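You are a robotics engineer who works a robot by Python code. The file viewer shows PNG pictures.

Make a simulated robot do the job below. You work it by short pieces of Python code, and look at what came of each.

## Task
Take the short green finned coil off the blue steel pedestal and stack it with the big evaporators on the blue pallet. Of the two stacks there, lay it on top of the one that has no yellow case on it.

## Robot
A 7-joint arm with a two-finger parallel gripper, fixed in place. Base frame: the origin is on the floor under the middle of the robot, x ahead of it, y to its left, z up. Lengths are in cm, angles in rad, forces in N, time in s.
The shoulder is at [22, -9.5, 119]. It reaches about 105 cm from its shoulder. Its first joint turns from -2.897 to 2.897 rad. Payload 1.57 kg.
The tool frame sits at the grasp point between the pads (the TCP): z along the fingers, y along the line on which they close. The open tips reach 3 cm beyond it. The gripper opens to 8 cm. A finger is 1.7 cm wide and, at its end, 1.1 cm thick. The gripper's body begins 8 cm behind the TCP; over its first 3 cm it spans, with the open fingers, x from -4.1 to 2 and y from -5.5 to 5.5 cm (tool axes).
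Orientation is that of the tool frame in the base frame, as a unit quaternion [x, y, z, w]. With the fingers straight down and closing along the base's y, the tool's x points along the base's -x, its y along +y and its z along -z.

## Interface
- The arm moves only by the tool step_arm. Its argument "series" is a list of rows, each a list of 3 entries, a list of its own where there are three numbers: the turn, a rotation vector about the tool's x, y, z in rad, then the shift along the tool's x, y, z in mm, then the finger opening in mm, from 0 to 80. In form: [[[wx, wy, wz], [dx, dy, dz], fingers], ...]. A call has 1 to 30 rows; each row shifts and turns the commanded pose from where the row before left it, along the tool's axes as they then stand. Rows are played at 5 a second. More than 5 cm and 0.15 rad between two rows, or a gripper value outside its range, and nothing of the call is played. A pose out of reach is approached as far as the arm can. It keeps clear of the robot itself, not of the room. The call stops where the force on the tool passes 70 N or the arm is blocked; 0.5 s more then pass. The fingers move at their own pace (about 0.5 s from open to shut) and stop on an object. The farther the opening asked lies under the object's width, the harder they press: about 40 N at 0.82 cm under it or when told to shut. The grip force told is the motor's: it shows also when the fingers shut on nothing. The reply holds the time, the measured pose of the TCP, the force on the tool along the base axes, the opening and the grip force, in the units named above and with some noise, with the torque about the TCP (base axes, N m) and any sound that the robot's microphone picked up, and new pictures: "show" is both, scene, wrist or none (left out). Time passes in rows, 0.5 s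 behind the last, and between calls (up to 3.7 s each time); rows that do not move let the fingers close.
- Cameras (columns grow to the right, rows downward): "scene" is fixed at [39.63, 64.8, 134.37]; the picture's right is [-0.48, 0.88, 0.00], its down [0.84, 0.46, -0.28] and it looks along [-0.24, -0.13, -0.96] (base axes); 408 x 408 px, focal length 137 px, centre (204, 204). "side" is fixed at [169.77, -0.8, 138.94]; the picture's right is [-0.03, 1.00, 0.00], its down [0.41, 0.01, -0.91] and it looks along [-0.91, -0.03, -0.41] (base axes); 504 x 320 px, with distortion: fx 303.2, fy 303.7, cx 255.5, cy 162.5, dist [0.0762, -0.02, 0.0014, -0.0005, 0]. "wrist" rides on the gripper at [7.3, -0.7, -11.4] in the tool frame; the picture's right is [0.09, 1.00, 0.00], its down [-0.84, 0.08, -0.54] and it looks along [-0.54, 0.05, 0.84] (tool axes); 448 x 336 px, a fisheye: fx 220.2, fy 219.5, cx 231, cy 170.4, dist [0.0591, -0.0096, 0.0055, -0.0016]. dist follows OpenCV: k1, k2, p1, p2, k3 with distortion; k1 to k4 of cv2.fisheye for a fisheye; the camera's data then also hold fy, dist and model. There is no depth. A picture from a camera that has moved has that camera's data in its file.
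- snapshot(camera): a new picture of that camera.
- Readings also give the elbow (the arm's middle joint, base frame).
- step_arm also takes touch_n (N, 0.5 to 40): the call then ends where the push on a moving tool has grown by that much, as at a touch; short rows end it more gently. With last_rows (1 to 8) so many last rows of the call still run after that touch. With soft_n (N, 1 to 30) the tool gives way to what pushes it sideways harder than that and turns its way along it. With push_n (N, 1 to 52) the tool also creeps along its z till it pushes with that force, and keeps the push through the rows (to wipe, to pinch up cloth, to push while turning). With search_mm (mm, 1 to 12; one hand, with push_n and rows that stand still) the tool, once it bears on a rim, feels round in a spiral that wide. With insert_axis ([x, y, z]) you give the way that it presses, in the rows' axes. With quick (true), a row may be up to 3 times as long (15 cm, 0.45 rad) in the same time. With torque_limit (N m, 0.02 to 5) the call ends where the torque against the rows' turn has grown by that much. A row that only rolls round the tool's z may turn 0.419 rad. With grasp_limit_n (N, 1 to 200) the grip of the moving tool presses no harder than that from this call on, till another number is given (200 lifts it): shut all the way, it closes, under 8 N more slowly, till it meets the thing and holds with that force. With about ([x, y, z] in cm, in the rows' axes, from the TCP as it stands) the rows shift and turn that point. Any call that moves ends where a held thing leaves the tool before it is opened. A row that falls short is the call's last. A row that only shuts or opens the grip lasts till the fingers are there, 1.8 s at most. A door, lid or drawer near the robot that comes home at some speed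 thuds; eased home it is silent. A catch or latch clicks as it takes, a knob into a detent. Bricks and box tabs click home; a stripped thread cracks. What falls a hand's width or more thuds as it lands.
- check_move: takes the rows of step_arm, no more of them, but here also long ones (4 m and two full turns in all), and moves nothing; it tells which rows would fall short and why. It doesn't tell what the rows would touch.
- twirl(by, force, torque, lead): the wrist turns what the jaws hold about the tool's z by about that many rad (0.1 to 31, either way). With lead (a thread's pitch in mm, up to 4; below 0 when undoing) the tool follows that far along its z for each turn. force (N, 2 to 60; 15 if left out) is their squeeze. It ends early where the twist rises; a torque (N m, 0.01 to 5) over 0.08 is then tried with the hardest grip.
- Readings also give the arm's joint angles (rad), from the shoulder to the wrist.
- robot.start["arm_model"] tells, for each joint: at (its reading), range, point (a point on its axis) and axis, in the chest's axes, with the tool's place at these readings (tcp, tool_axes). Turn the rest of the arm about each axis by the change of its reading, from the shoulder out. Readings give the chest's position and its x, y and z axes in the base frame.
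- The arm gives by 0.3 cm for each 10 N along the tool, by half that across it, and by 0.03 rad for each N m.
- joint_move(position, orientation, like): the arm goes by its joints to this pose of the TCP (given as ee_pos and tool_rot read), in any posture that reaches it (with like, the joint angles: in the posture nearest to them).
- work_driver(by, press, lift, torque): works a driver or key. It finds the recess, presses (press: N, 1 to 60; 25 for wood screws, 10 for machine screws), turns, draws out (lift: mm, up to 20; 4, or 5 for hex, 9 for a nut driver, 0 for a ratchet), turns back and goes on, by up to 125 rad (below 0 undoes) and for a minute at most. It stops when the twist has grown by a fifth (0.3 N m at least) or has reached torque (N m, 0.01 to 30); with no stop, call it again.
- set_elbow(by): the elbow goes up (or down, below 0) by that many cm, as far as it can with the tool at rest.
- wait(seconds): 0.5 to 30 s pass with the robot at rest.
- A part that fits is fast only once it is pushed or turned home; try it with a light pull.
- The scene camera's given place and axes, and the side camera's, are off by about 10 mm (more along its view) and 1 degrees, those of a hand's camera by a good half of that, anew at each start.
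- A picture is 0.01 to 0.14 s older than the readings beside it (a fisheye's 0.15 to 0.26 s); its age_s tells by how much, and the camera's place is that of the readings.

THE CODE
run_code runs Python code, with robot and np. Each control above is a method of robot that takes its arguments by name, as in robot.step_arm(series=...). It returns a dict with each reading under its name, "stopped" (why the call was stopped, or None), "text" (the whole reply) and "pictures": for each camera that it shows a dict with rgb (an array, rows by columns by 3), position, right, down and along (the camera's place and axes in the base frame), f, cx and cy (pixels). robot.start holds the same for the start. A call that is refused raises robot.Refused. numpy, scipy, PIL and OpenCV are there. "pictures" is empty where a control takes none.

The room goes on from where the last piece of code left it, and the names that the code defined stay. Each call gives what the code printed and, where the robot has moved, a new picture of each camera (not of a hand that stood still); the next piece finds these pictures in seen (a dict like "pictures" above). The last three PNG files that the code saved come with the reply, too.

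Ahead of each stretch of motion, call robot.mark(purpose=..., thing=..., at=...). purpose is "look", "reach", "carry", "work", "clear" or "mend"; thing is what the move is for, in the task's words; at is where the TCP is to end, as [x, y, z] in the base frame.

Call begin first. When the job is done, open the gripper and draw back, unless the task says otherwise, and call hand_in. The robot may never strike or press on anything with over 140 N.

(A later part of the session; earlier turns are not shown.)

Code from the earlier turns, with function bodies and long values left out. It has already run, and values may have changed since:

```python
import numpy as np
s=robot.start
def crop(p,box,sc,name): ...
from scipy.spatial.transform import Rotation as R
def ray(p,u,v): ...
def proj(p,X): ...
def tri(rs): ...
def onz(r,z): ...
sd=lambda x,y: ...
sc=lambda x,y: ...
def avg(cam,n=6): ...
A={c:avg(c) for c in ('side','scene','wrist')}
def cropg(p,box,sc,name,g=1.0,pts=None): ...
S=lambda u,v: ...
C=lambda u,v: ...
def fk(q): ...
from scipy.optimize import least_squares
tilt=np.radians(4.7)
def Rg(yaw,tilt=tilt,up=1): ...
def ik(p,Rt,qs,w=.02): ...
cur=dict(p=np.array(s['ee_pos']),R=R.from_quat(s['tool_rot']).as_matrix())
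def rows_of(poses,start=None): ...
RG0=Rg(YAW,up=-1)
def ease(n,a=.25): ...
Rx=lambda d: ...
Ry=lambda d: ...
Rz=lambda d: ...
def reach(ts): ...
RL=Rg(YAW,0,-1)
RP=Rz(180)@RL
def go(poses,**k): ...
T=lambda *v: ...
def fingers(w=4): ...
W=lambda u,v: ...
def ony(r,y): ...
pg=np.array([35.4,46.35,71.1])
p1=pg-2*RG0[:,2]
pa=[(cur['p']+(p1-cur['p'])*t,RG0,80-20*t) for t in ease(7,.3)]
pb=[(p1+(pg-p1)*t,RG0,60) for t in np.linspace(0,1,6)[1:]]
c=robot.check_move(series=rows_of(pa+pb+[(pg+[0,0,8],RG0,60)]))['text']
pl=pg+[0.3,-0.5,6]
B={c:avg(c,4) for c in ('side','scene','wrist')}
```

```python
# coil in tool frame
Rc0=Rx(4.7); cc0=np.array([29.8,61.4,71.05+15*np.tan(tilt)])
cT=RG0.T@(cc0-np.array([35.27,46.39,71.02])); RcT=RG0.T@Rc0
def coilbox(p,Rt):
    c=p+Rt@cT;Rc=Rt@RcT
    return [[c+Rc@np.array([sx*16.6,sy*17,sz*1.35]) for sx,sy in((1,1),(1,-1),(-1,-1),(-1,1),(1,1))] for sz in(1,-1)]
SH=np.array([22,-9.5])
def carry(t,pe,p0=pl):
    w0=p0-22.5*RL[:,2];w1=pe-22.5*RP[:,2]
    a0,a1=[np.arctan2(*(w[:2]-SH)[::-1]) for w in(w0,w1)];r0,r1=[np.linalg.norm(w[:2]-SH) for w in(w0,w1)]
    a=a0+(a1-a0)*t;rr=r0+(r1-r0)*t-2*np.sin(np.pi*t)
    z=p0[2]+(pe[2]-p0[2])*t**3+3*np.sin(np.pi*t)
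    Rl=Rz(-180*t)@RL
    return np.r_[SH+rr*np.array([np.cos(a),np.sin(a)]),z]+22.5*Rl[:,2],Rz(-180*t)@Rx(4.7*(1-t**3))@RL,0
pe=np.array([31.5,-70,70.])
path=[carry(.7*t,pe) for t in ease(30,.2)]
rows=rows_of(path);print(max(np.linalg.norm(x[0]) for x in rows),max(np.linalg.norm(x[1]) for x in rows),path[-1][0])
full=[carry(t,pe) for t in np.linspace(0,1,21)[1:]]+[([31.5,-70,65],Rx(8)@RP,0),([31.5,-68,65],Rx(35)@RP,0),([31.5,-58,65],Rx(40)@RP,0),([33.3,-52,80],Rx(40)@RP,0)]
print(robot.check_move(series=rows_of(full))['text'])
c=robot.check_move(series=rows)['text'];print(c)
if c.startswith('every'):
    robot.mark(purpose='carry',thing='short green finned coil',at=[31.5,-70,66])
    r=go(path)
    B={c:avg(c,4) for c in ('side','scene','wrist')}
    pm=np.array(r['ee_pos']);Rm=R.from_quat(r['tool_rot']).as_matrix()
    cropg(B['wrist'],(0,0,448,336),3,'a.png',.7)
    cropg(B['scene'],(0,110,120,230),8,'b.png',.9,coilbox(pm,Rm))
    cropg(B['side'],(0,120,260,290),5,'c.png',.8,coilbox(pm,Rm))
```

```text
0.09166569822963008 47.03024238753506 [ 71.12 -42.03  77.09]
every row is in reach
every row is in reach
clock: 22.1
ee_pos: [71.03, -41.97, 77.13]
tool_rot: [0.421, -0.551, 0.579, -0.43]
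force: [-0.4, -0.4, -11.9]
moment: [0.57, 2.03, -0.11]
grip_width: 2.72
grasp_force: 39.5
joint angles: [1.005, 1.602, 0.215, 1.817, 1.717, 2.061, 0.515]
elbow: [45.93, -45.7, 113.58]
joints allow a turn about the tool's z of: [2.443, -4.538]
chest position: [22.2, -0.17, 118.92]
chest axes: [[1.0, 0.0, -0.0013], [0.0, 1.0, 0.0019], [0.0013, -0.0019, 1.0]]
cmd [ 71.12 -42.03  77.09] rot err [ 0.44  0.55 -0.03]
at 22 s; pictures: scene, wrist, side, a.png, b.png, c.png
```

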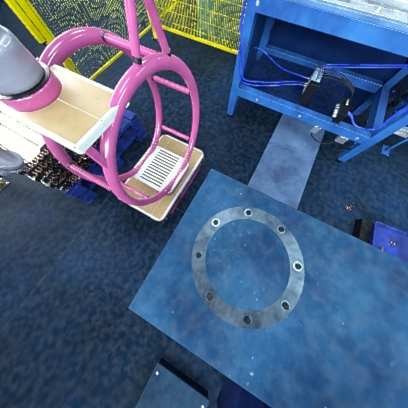

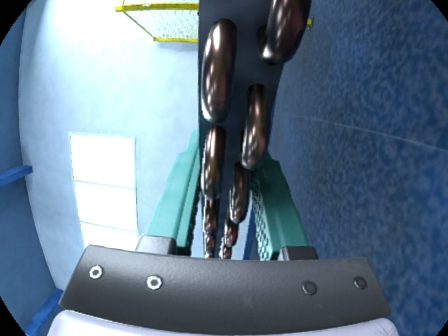

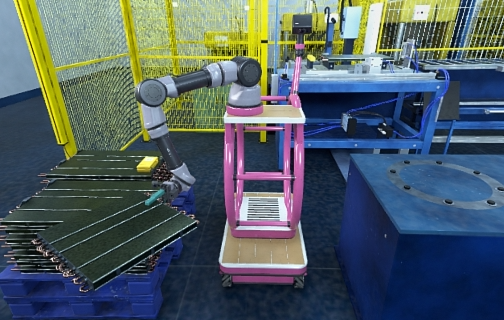

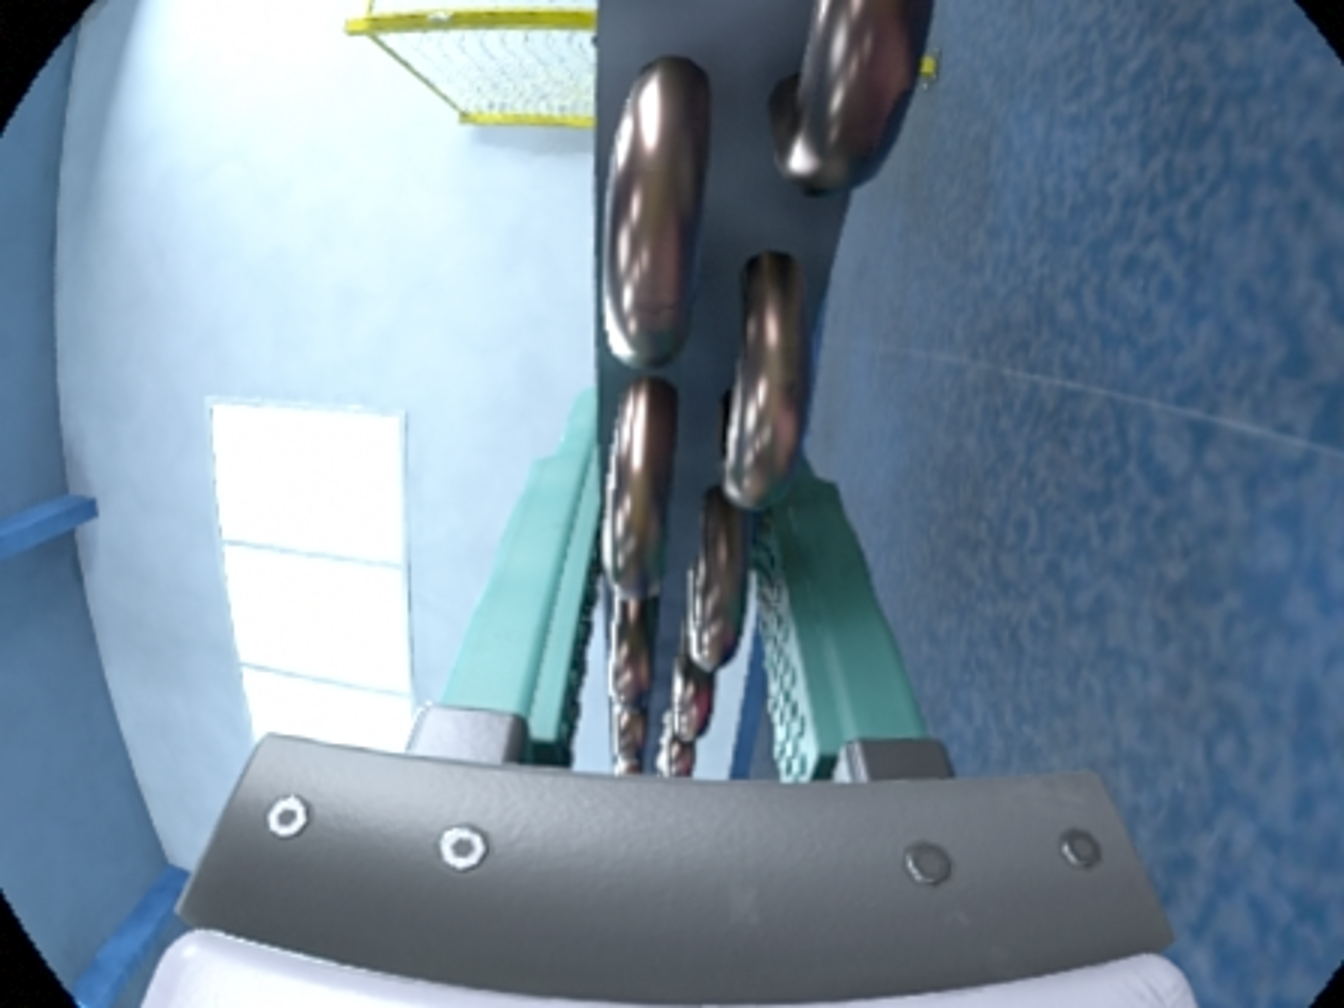

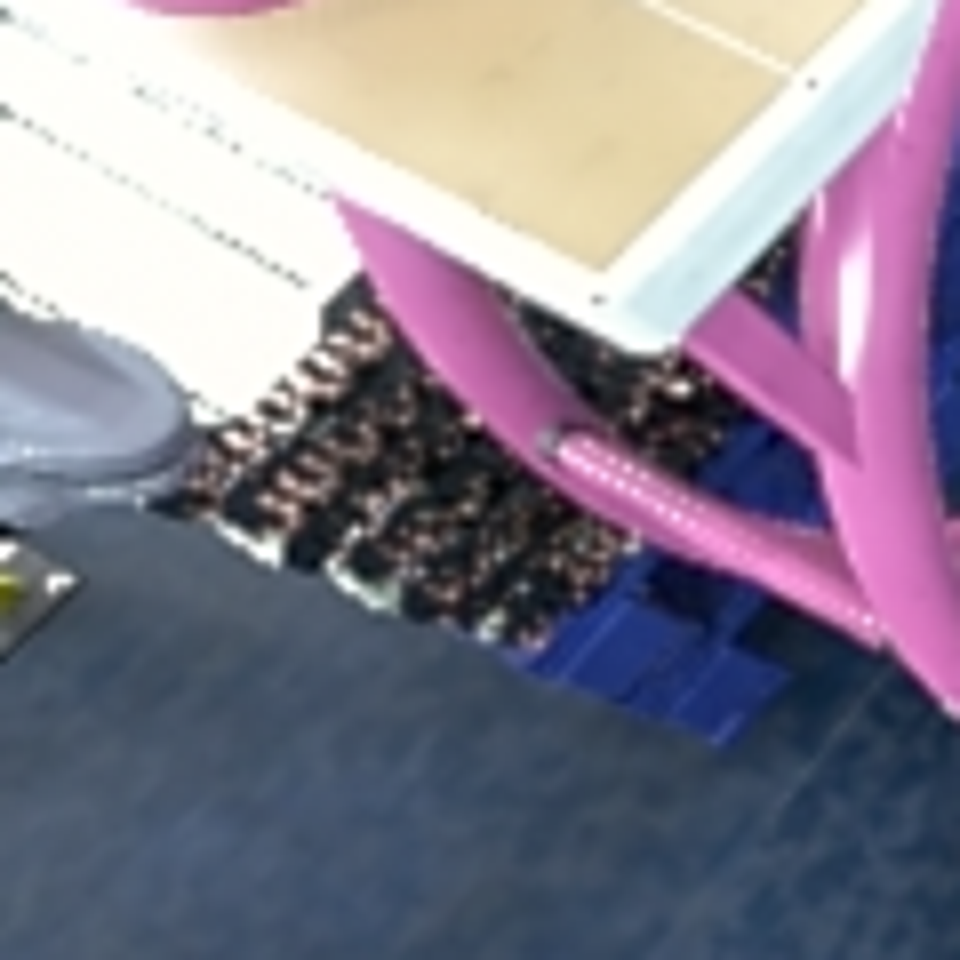

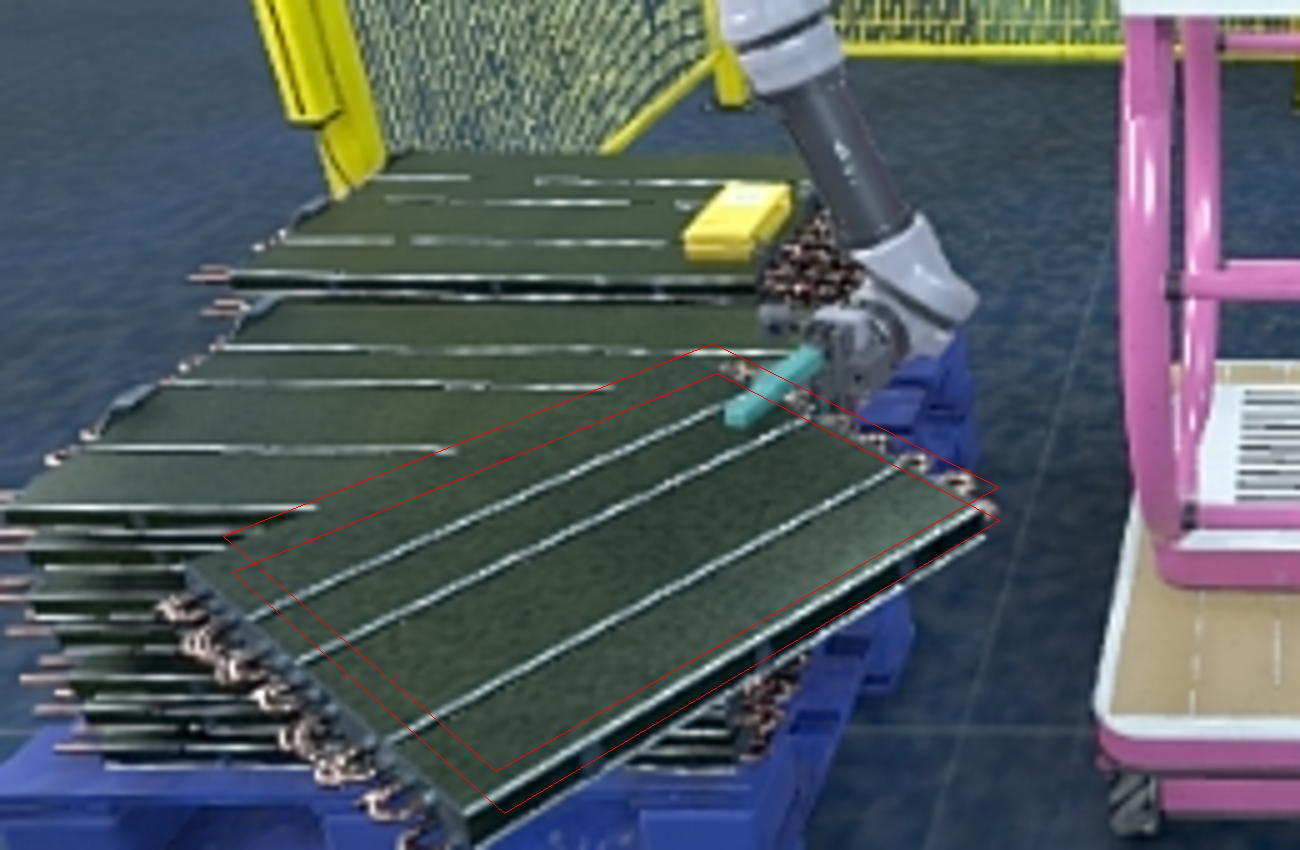

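```python
def adj(p,x):
    q=dict(p);Rr=R.from_rotvec(x[3:6]).as_matrix();q['position']=p['position']+x[:3]
    for k in('right','down','along'):q[k]=Rr@p[k]
    return q
Q=lambda *q:R.from_quat(q).as_matrix()
poses={'pre':(np.array([40.55,35.75,70.66]),Q(-0.667,-0.129,0.117,0.725)),'g':(np.array([35.27,46.39,71.02]),Q(-0.668,-0.127,0.118,0.724)),
 'l':(np.array([35.54,45.95,77.1]),Q(-0.67,-0.128,0.118,0.722)),'m':(pm.copy(),Rm.copy()),'s':(np.array(s['ee_pos']),Q(0,1,0,0))}
px=lambda ox,oy,k,x,y:np.array([ox+x/k-.5,oy+y/k-.5])
obsT=[('side','s',(0,-4.55,3),px(200,0,4,253,660)),('side','s',(0,4.55,3),px(200,0,4,355,660)),('scene','s',(0,4.55,3),px(0,80,6,80,880)),
 ('scene','pre',(0,-5.1,3),px(120,190,16,440,420)),('scene','pre',(0,4,3),px(120,190,16,580,498)),('side','pre',(0,-4.55,3),px(315,155,14,440,265)),('side','pre',(0,4.55,3),px(315,155,14,428,498))]
obsC=[]
for c,a,b in [((1,-1),(265,348),(148,533)),((1,1),(752,320),(570,793)),((-1,1),(555,142),(765,348)),((-1,-1),(160,162),(372,170))]:
    obsC+=[('side','g',c,px(320,130,6,*a)),('scene','g',c,px(130,150,6,*b))]
for c,a,b in [((1,-1),(455,388),(195,547)),((1,1),(1037,362),(742,885)),((-1,1),(800,165),(992,313)),((-1,-1),(330,190),(492,86))]:
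    obsC+=[('side','l',c,px(300,120,7,*a)),('scene','l',c,px(120,160,7,*b))]
for c,a in [((1,1),(185,567)),((-1,1),(462,815)),((-1,-1),(985,503)),((1,-1),(700,357))]:
    obsC+=[('side','m',c,px(0,120,5,*a))]
obsS=[('side',(1,1),px(110,140,8,235,655)),('side',(1,-1),px(0,140,7,10,572)),('side',(-1,1),px(0,140,7,1160,293)),('side',(-1,-1),px(0,140,7,385,283)),('scene',(1,1),px(0,110,10,182,638))]
obsP=[('side',0,px(320,130,6,185,143)),('scene',0,px(130,150,6,490,113)),('side',1,px(320,130,6,480,600)),('scene',1,px(120,160,7,62,1032))]
def stackpt(x,c): return x[22:25]+Rz(x[27])@np.array([c[0]*x[25],c[1]*x[26],0])
def res(x):
    cam={'side':adj(A['side'],x[:6]),'scene':adj(A['scene'],x[6:12])};o=[]
    for i in(0,6):o+=list(x[i:i+3]/1.5)+list(x[i+3:i+6]/.015)
    for cm,k,v,uv in obsT:p,Rt=poses[k];o+=list((proj(cam[cm],p+Rt@np.array(v))[0]-uv)/.7)
    for cm,k,c,uv in obsC:
        p,Rt=poses[k];Sg=Rx(x[17] if k=='g' else x[18])@Ry(x[19])@Rz(x[20])
        X=p+Rt@RcT@Sg@(x[12:15]+np.array([c[0]*x[15],c[1]*x[16],1.35]));o+=list((proj(cam[cm],X)[0]-uv)/.7)
    o+=[x[14]/.05,x[17]/1,x[18]/2,x[19]/.5,x[20]/2,x[21]]
    for cm,c,uv in obsS:o+=list((proj(cam[cm],stackpt(x,c))[0]-uv)/.8)
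    for cm,i,uv in obsP:o+=list((proj(cam[cm],np.r_[x[28+2*i:30+2*i],69.95])[0]-uv)/.7)
    return np.array(o)
x0=np.r_[np.zeros(12),-5.5,15,0,16.6,17,0,0,0,0,0,38.7,-86,58.7,19,30,0,4,50,75,50]
def solve():
    f=least_squares(res,x0);sdv=np.sqrt(np.diag(np.linalg.inv(f.jac.T@f.jac)))
    print('rms',np.sqrt(np.mean(f.fun**2)));print('cams',f.x[:3],np.degrees(f.x[3:6]),f.x[6:9],np.degrees(f.x[9:12]));print('coil',f.x[12:21],sdv[12:21]);print('stack',f.x[22:28],sdv[22:28]);print('ped',f.x[28:]);return f.x
X=solve()
```

```text
rms 0.48975054927442885
cams [-1.21  0.18  0.84] [-0.05 -0.28 -0.23] [-1.15  0.68  0.17] [-0.13  0.51 -0.19]
coil [-5.57 15.75 -0.   16.78 17.23 -0.04 -0.48  0.23 -0.27] [0.22 0.23 0.05 0.12 0.09 0.44 0.32 0.27 0.29]
stack [ 37.09 -85.87  58.59  18.68  30.07  -0.08] [0.81 0.64 0.48 0.34 0.35 0.57]
ped [ 2.17 50.47 73.97 50.  ]
at 22 s; pictures: none, as the robot has not moved
```

```python
path=[]
for u in ease(22,.3):
    a,b,g=carry(.7+.3*u,pe)
    path.append((a+np.array([.4,0,-1.0])*u**2+[0,0,1.5*np.sin(np.pi*u**2)],Rz(180-180*(.7+.3*u))@Rx(9*u**3)@Rz(-180+180*(.7+.3*u))@b,0))
rows=rows_of(path);print(max(np.linalg.norm(x[0]) for x in rows),max(np.linalg.norm(x[1]) for x in rows),path[-1][0])
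print([round(min(v[2] for v in coilbox(a,b)[1]),1) for a,b,_ in path])
c=robot.check_move(series=rows)['text'];print(c)
if c.startswith('every'):
    robot.mark(purpose='carry',thing='short green finned coil',at=[31.9,-70,66])
    r=go(path)
    B={c:avg(c,4) for c in ('side','scene','wrist')}
    pm=np.array(r['ee_pos']);Rm=R.from_quat(r['tool_rot']).as_matrix()
    st=[[stackpt(X,c) for c in((1,1),(1,-1),(-1,-1),(-1,1),(1,1))]]
    dens=lambda L:[np.concatenate([np.linspace(a,b,20) for a,b in zip(l[:-1],l[1:])]) for l in L]
    cropg(B['wrist'],(0,0,448,336),3,'a.png',.7,dens(st))
    cropg(adj(B['scene'],X[6:12]),(0,90,100,190),8,'b.png',.9,coilbox(pm,Rm))
    cropg(adj(B['side'],X[:6]),(0,130,220,250),6,'c.png',.7,coilbox(pm,Rm))
```

```text
0.06441884387726896 32.96293696651022 [ 31.9 -70.   69. ]
[np.float64(75.6), np.float64(75.6), np.float64(75.5), np.float64(75.3), np.float64(75.1), np.float64(74.9), np.float64(74.6), np.float64(74.4), np.float64(74.1), np.float64(73.8), np.float64(73.6), np.float64(73.2), np.float64(72.4), np.float64(71.3), np.float64(70.0), np.float64(68.4), np.float64(66.9), np.float64(65.5), np.float64(64.3), np.float64(63.4), np.float64(62.9), np.float64(62.7)]
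every row is in reach
clock: 27.4
ee_pos: [31.74, -70.02, 69.09]
tool_rot: [-0.111, 0.752, -0.635, 0.137]
force: [-0.4, -0.1, -11.9]
moment: [1.84, 0.64, -0.04]
grip_width: 2.74
grasp_force: 39.9
joint angles: [1.564, 1.653, 0.04, 1.684, 2.171, 1.934, 0.904]
elbow: [22.37, -52.55, 111.43]
joints allow a turn about the tool's z of: [2.443, -4.712]
chest position: [22.06, -0.32, 118.96]
chest axes: [[1.0, 0.0, -0.0008], [0.0, 1.0, 0.0025], [0.0008, -0.0025, 1.0]]
cmd [ 31.9 -70.   69. ] rot err [ 0.71 -0.45  0.24]
at 27 s; pictures: scene, wrist, side, a.png, b.png, c.png
```

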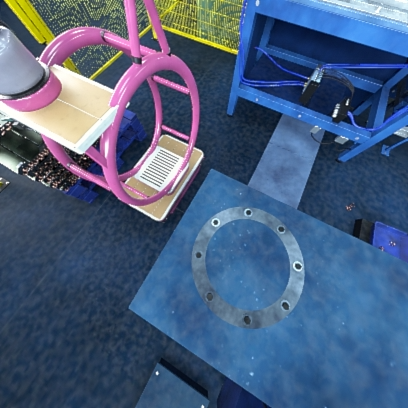

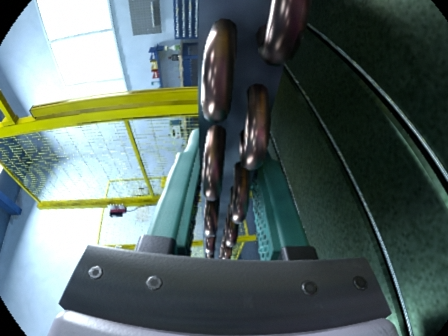

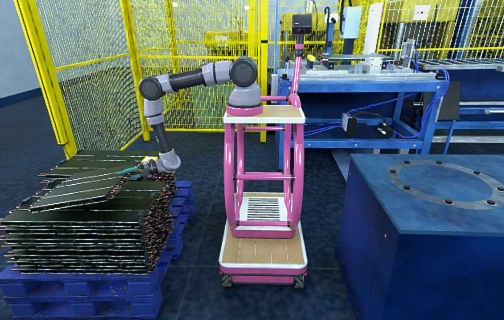

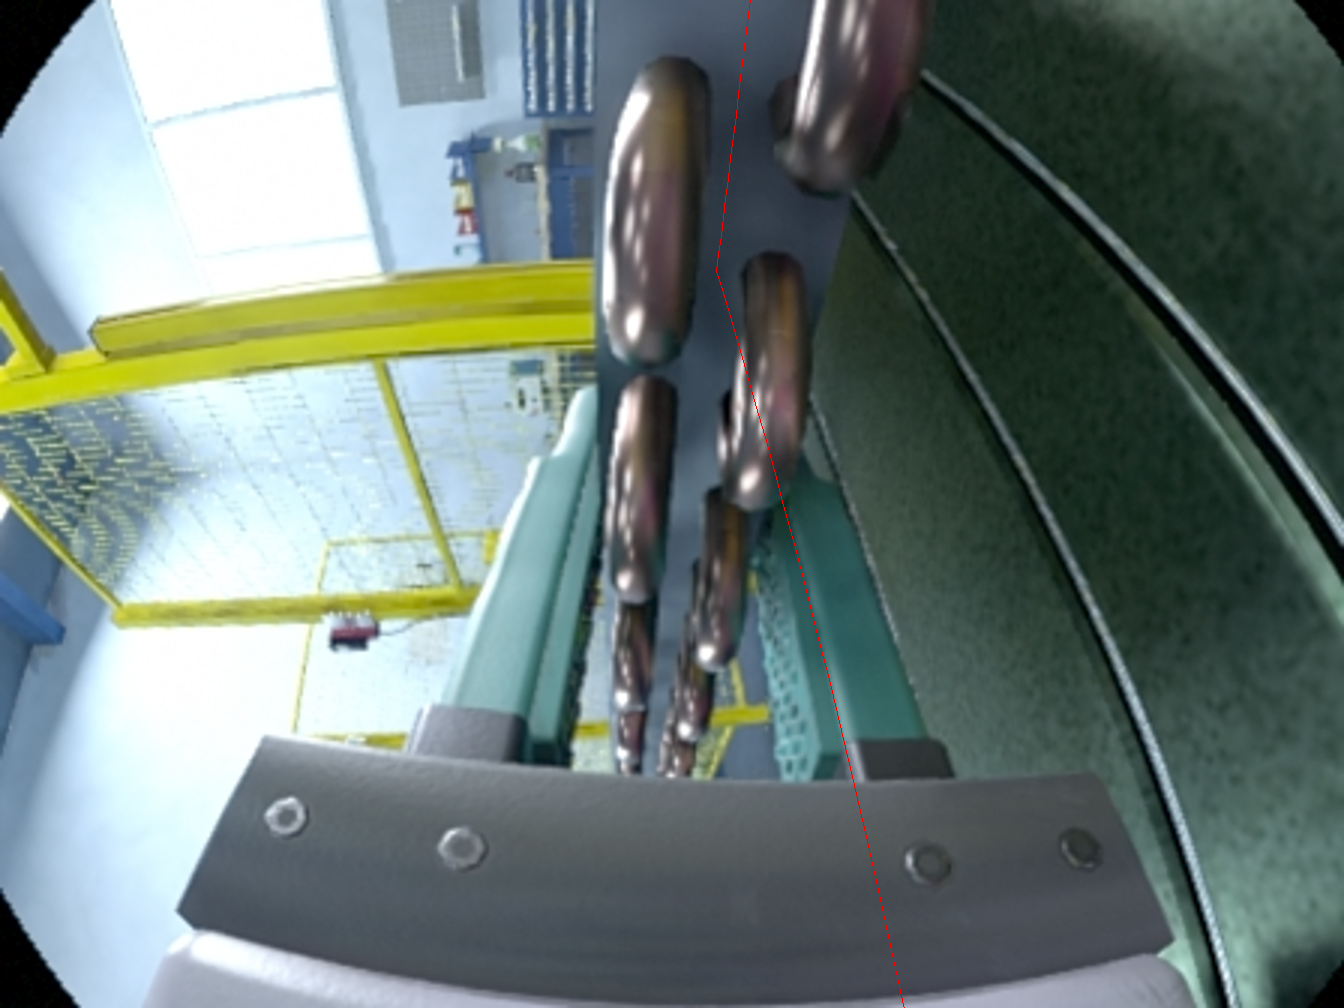

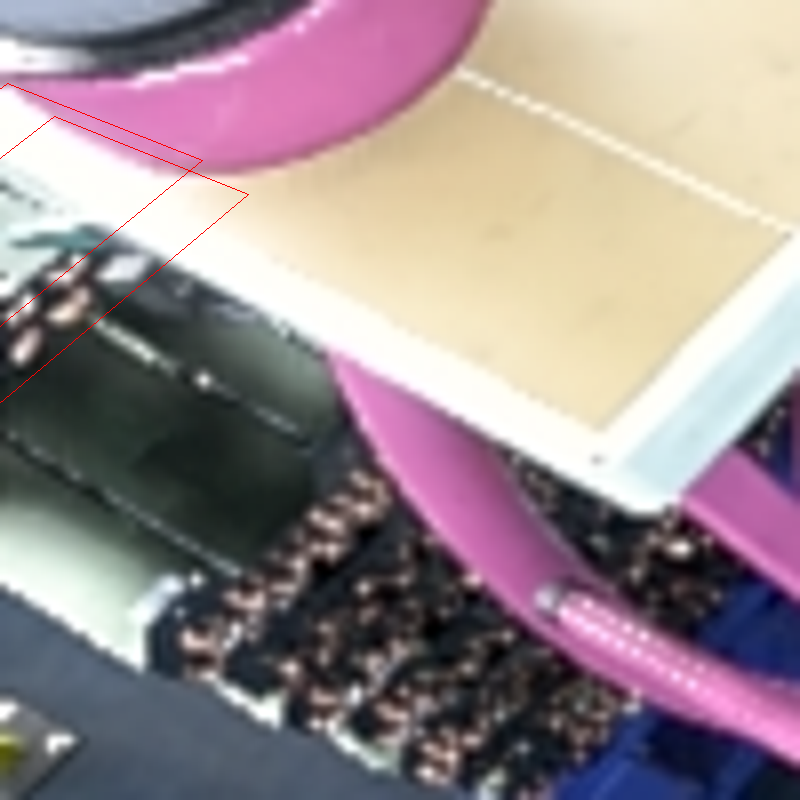

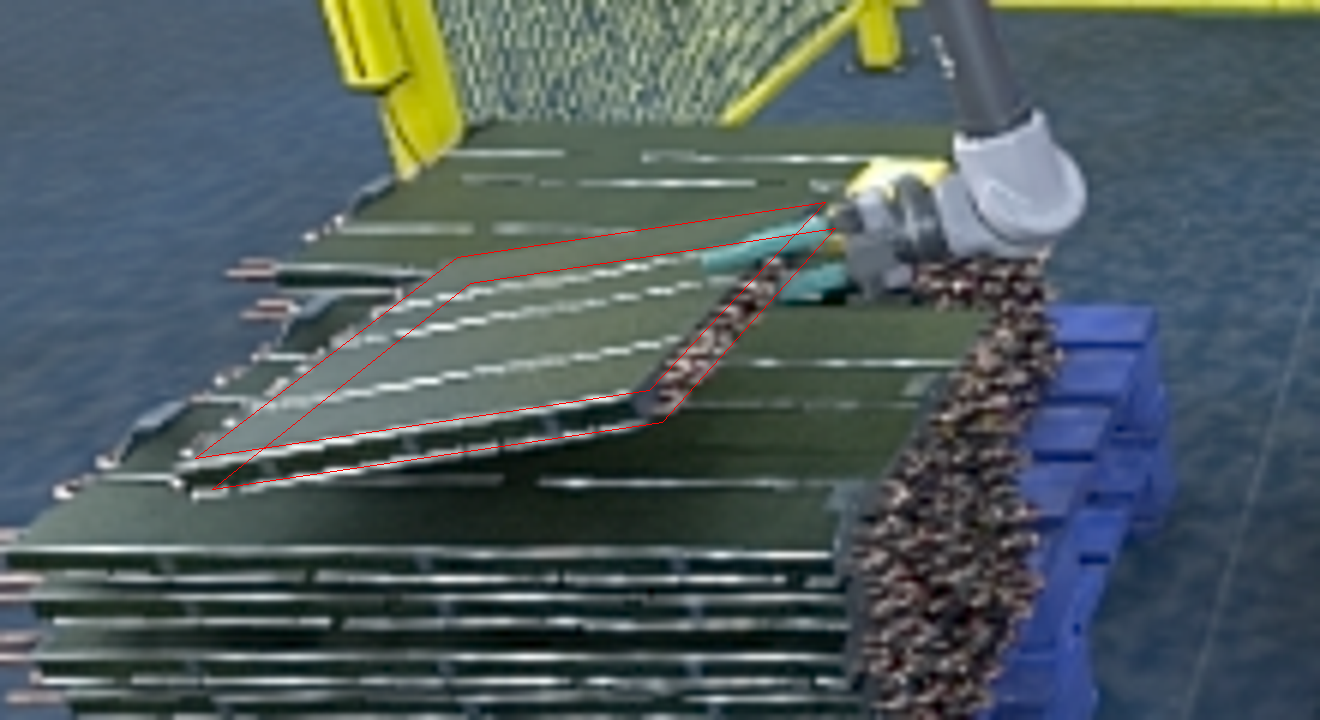

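```python
p0=cur['p'].copy();R0_=cur['R'].copy()
robot.mark(purpose='carry',thing='short green finned coil',at=[31.9,-70,65.6])
dz=np.r_[.3,.8,1.3,1.8,np.arange(2.1,5.01,.2)]
r=go([(p0-[0,0,d],R0_,0) for d in dz],touch_n=3)
def look():
    global B,pm,Rm
    B={c:avg(c,4) for c in ('side','scene','wrist')}
    pm=np.array(r['ee_pos']);Rm=R.from_quat(r['tool_rot']).as_matrix()
    cropg(B['wrist'],(0,0,448,336),3,'a.png',.7)
    cropg(B['side'],(0,130,220,250),6,'c.png',.7)
look()
```

```text
clock: 32.0
ee_pos: [31.82, -70.01, 64.19]
tool_rot: [-0.115, 0.741, -0.648, 0.134]
force: [-0.2, -0.1, -8.8]
moment: [1.03, 0.51, 0.04]
grip_width: 2.71
grasp_force: 40.1
joint angles: [1.566, 1.784, 0.044, 1.522, 2.162, 1.93, 0.897]
elbow: [22.34, -51.08, 105.96]
joints allow a turn about the tool's z of: [2.443, -4.538]
chest position: [22.06, -0.3, 118.96]
chest axes: [[1.0, 0.0, -0.0008], [0.0, 1.0, 0.0023], [0.0008, -0.0023, 1.0]]
stopped in row 19: the force on the tool changed by as much as was asked; the commanded pose now lies on the row's line, as far along as the tool got
cmd [ 31.82 -70.01  64.19] rot err [0. 0. 0.]
at 32 s; pictures: scene, wrist, side, a.png, c.png
```

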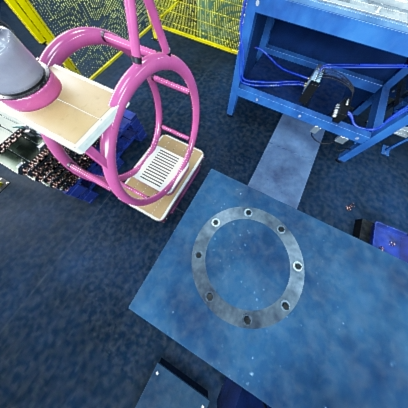

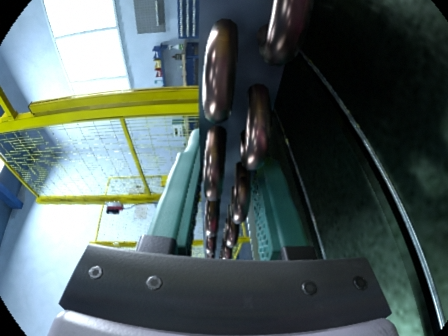

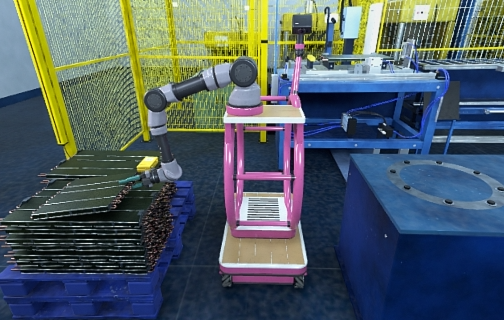

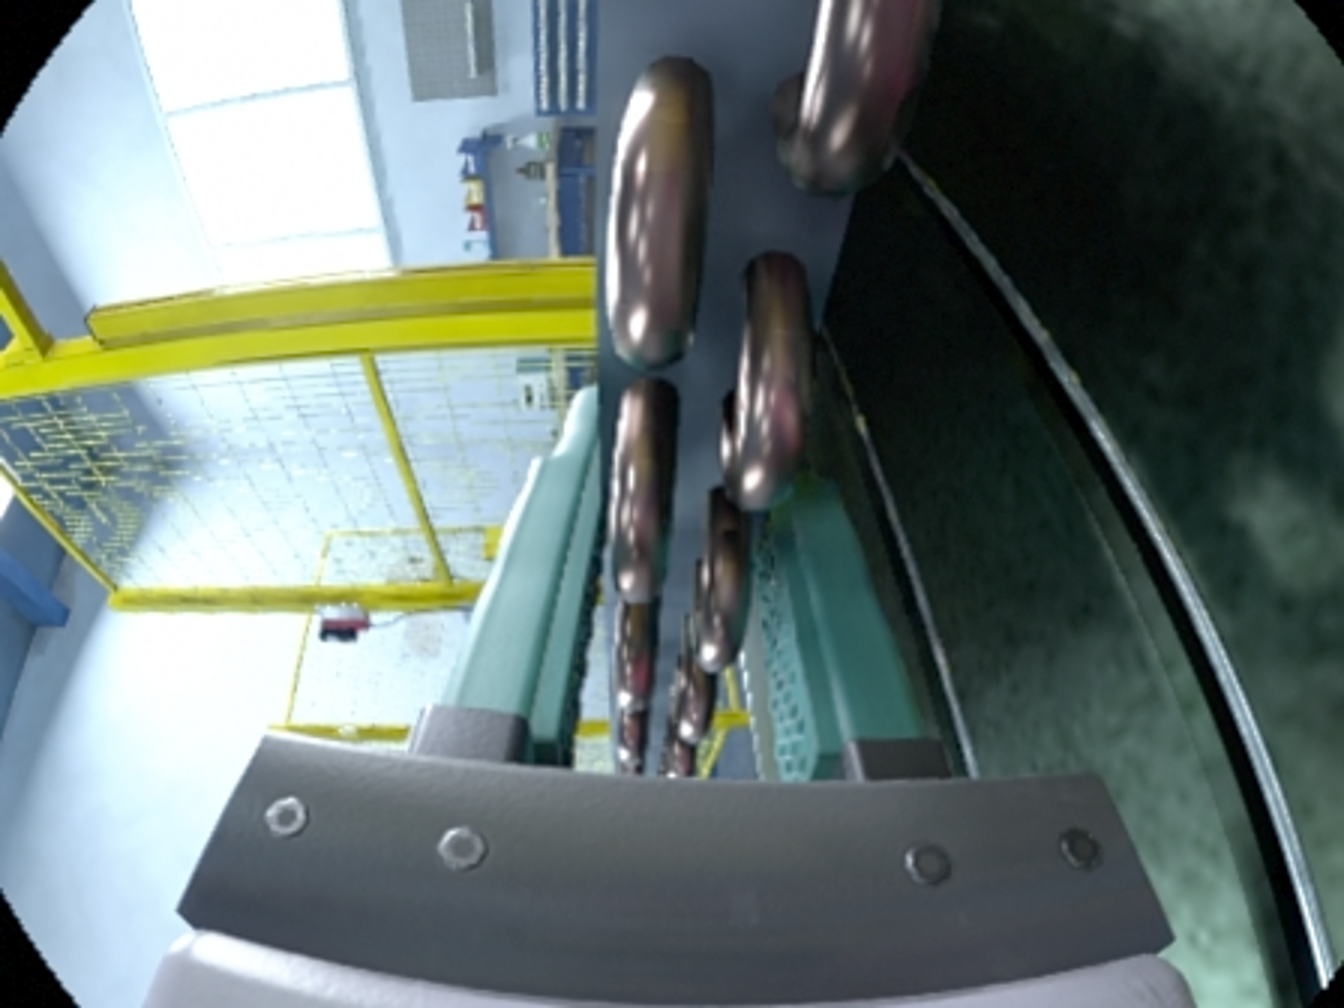

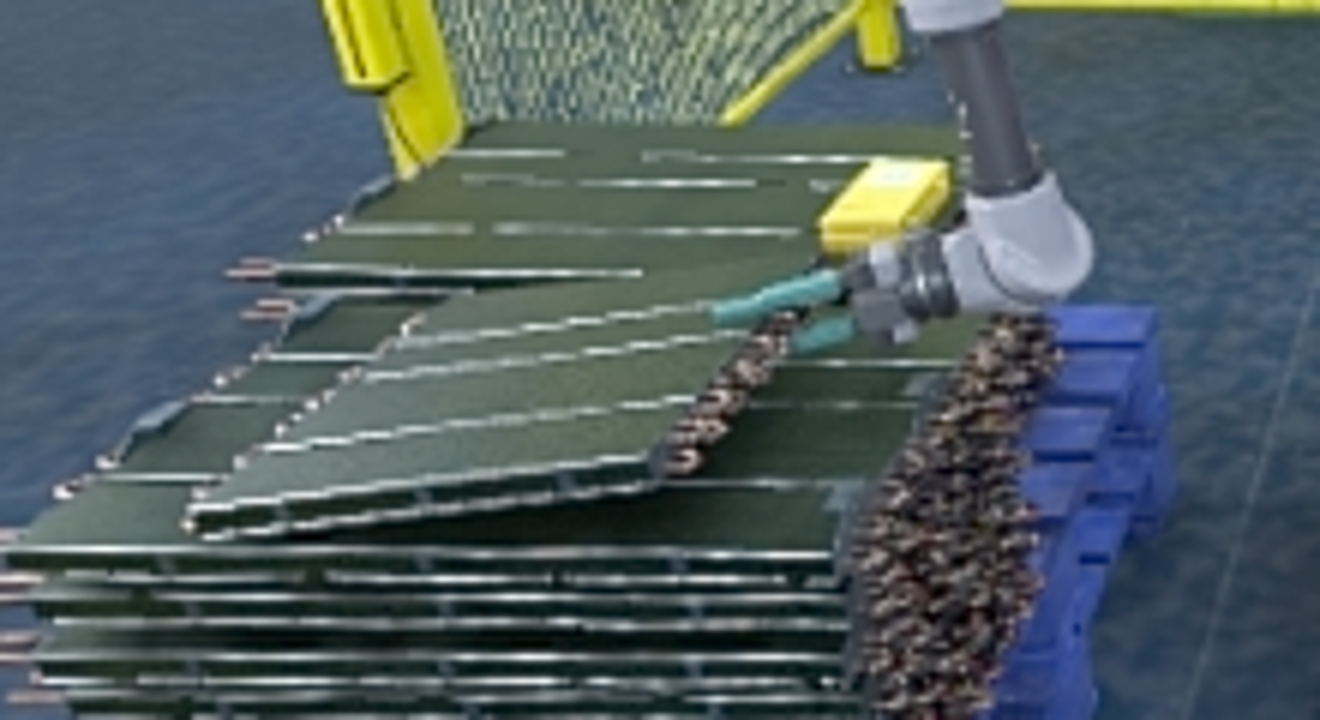

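```python
cur['p']=np.array([31.9,-70,64.2]);cur['R']=R0_
K0=cur['p']+R0_@np.array([0,1.35,-3.7]);print(K0)
n=14;ts=ease(n,.3);wc=np.minimum(80,27+5.3*np.arange(1,n+1));wa=np.r_[27,wc[:-1]]
path=[]
for t,c_,a_ in zip(ts,wc,wa):
    Rt=Rx(9+31*t)@RP;K=K0+[0,0,(63.95-K0[2])*t]
    p=K-Rt@np.array([0,a_/20,-3.7]);path.append((p,Rt,c_))
    low=min((p+Rt@np.array([sx,a_/20+1.1,3]))[2] for sx in(-.85,.85))
    print(p,round(9+31*t),c_,round(low,2))
c=robot.check_move(series=rows_of(path))['text'];print(c)
if c.startswith('every'):
    robot.mark(purpose='carry',thing='short green finned coil',at=path[-1][0].tolist())
    r=go(path,touch_n=15);look()
```

```text
[ 30.63 -66.35  63.41]
[ 31.9  -70.01  64.18] 9 32.3 61.26
[ 31.9  -70.07  64.39] 11 37.6 61.15
[ 31.9  -70.15  64.56] 12 42.9 60.98
[ 31.9  -70.27  64.69] 15 48.2 60.75
[ 31.9  -70.41  64.78] 18 53.5 60.47
[ 31.9  -70.57  64.85] 21 58.8 60.2
[ 31.9  -70.74  64.91] 24 64.1 59.95
[ 31.9  -70.92  64.96] 28 69.4 59.7
[ 31.9  -71.12  64.99] 31 74.69999999999999 59.47
[ 31.9  -71.33  65.  ] 34 80.0 59.25
[ 31.9  -71.53  65.03] 37 80.0 59.08
[ 31.9  -71.57  64.89] 38 80.0 58.96
[ 31.9  -71.58  64.81] 40 80.0 58.9
[ 31.9  -71.59  64.78] 40 80.0 58.87
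every row is in reach
clock: 35.1
ee_pos: [31.94, -71.72, 64.89]
tool_rot: [-0.075, 0.89, -0.421, 0.157]
force: [-0.6, 1.6, -5.7]
moment: [-0.3, -0.06, 0.0]
grip_width: 8.0
grasp_force: 0.4
joint angles: [1.641, 1.527, 0.126, 1.672, 2.447, 1.089, 1.377]
elbow: [19.5, -53.13, 116.7]
joints allow a turn about the tool's z of: [2.967, -5.76]
chest position: [22.05, -0.28, 118.97]
chest axes: [[1.0, 0.0, -0.0007], [0.0, 1.0, 0.0021], [0.0007, -0.0021, 1.0]]
cmd [ 31.9  -71.59  64.78] rot err [-0.64  0.03  0.08]
at 35 s; pictures: scene, wrist, side, a.png, c.png
```

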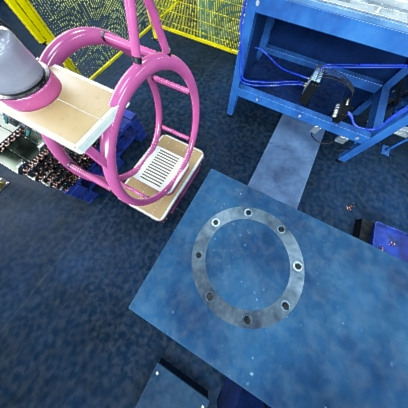

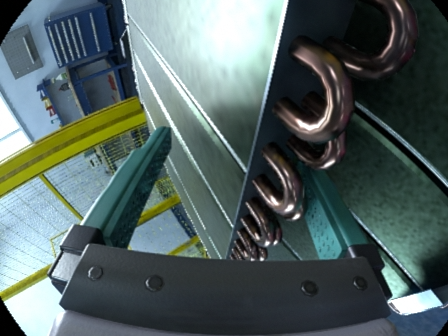

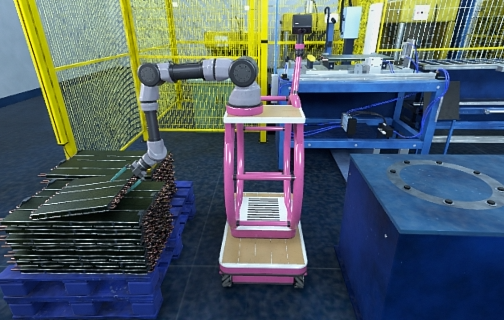

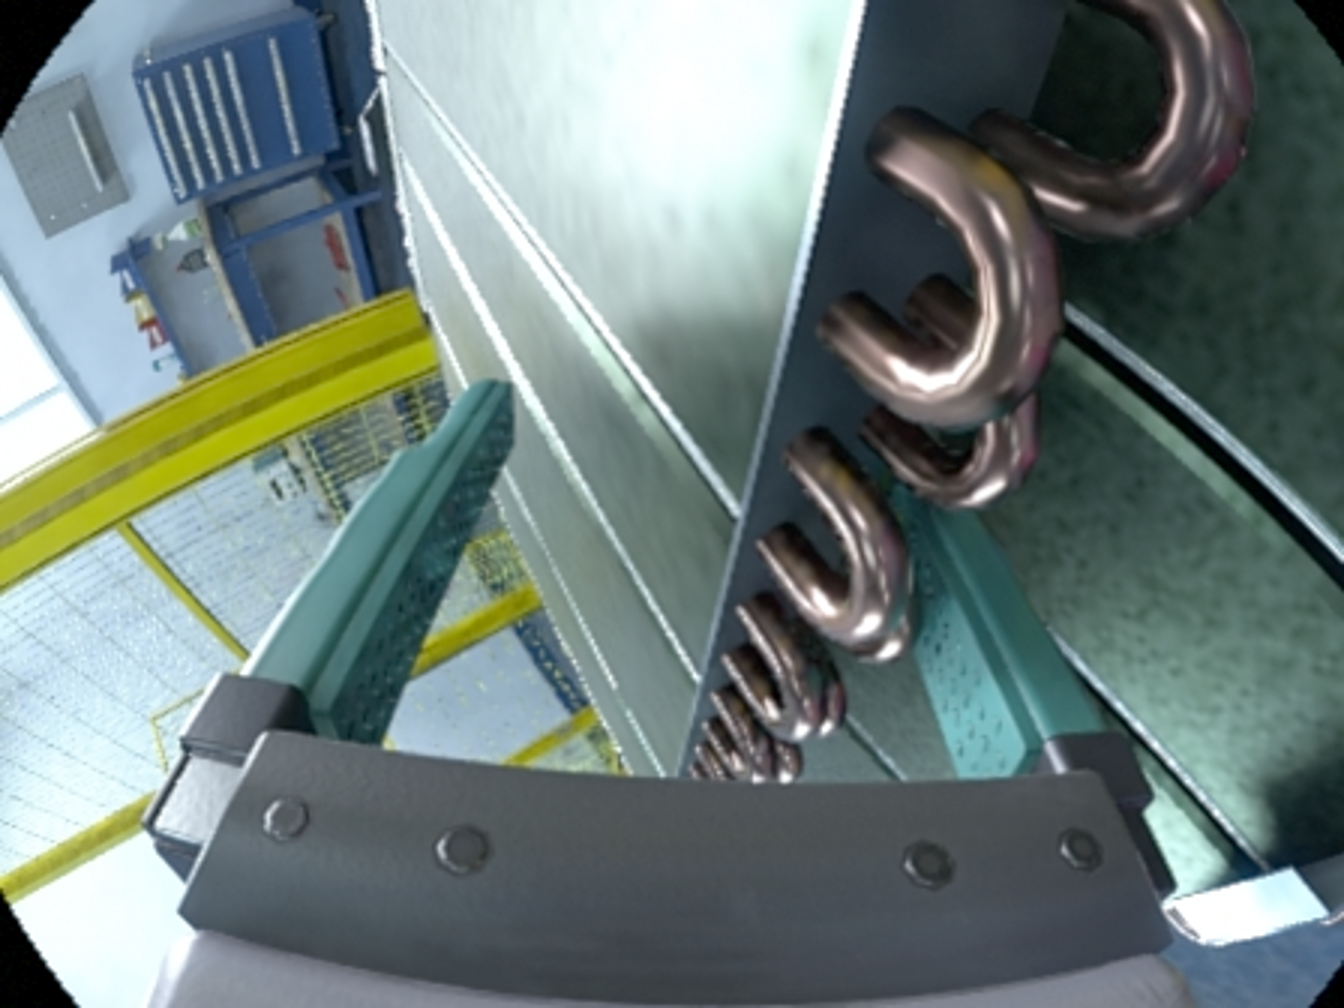

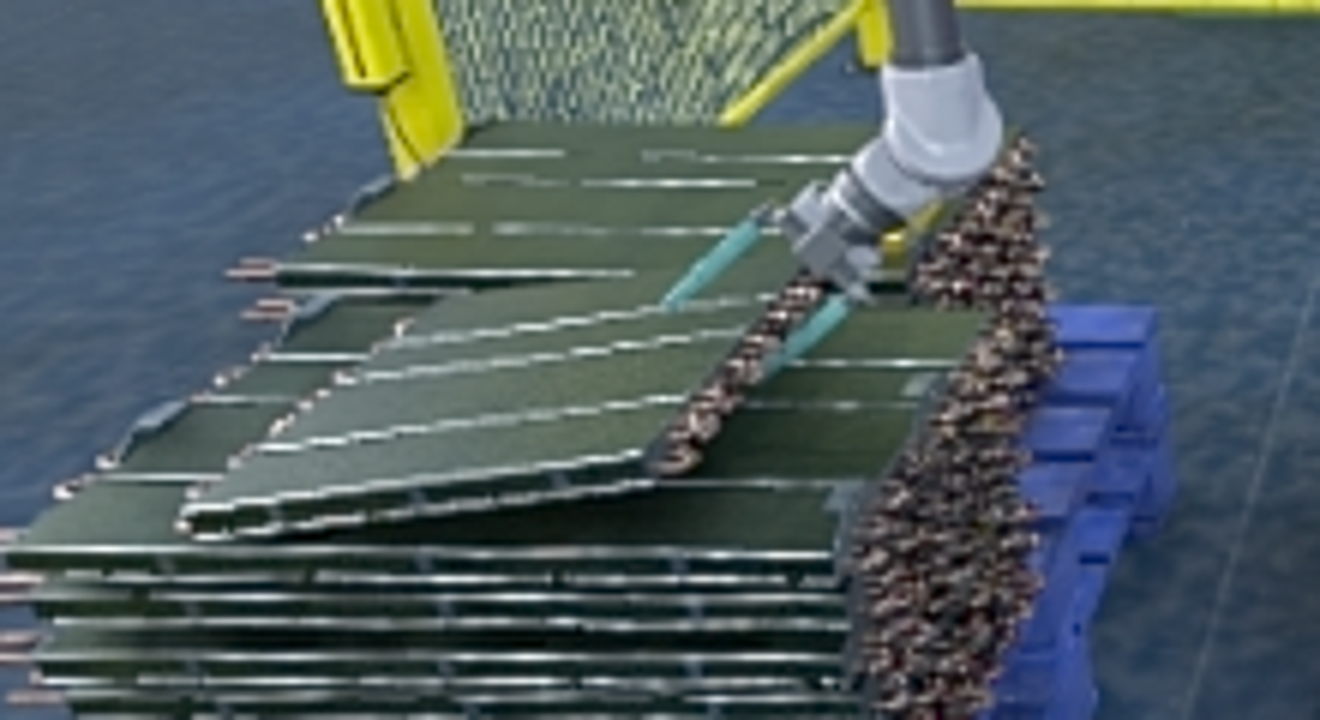

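```python
p0=cur['p'].copy();Rt=cur['R'].copy();p1=p0+np.array([-3.4,7.2,-.15])
path=[(p0+(p1-p0)*t,Rt,80) for t in ease(20,.15)]
c=robot.check_move(series=rows_of(path))['text'];print(c)
if c.startswith('every'):
    robot.mark(purpose='clear',thing='short green finned coil',at=p1.tolist())
    r=go(path,touch_n=15);look()
```

```text
every row is in reach
clock: 40.3
ee_pos: [28.53, -64.38, 64.59]
tool_rot: [-0.074, 0.892, -0.417, 0.157]
force: [0.2, -0.3, 0.5]
moment: [0.02, 0.01, 0.01]
grip_width: 8.0
grasp_force: 0.0
joint angles: [1.686, 1.532, 0.077, 1.847, 2.346, 1.297, 1.272]
elbow: [17.3, -53.03, 116.75]
joints allow a turn about the tool's z of: [2.967, -5.411]
chest position: [22.0, -0.24, 119.02]
chest axes: [[1.0, 0.0, -0.0006], [0.0, 1.0, 0.0019], [0.0006, -0.0019, 1.0]]
cmd [ 28.5  -64.39  64.63] rot err [-0.12  0.05  0.03]
at 40 s; pictures: scene, wrist, side, a.png, c.png
```

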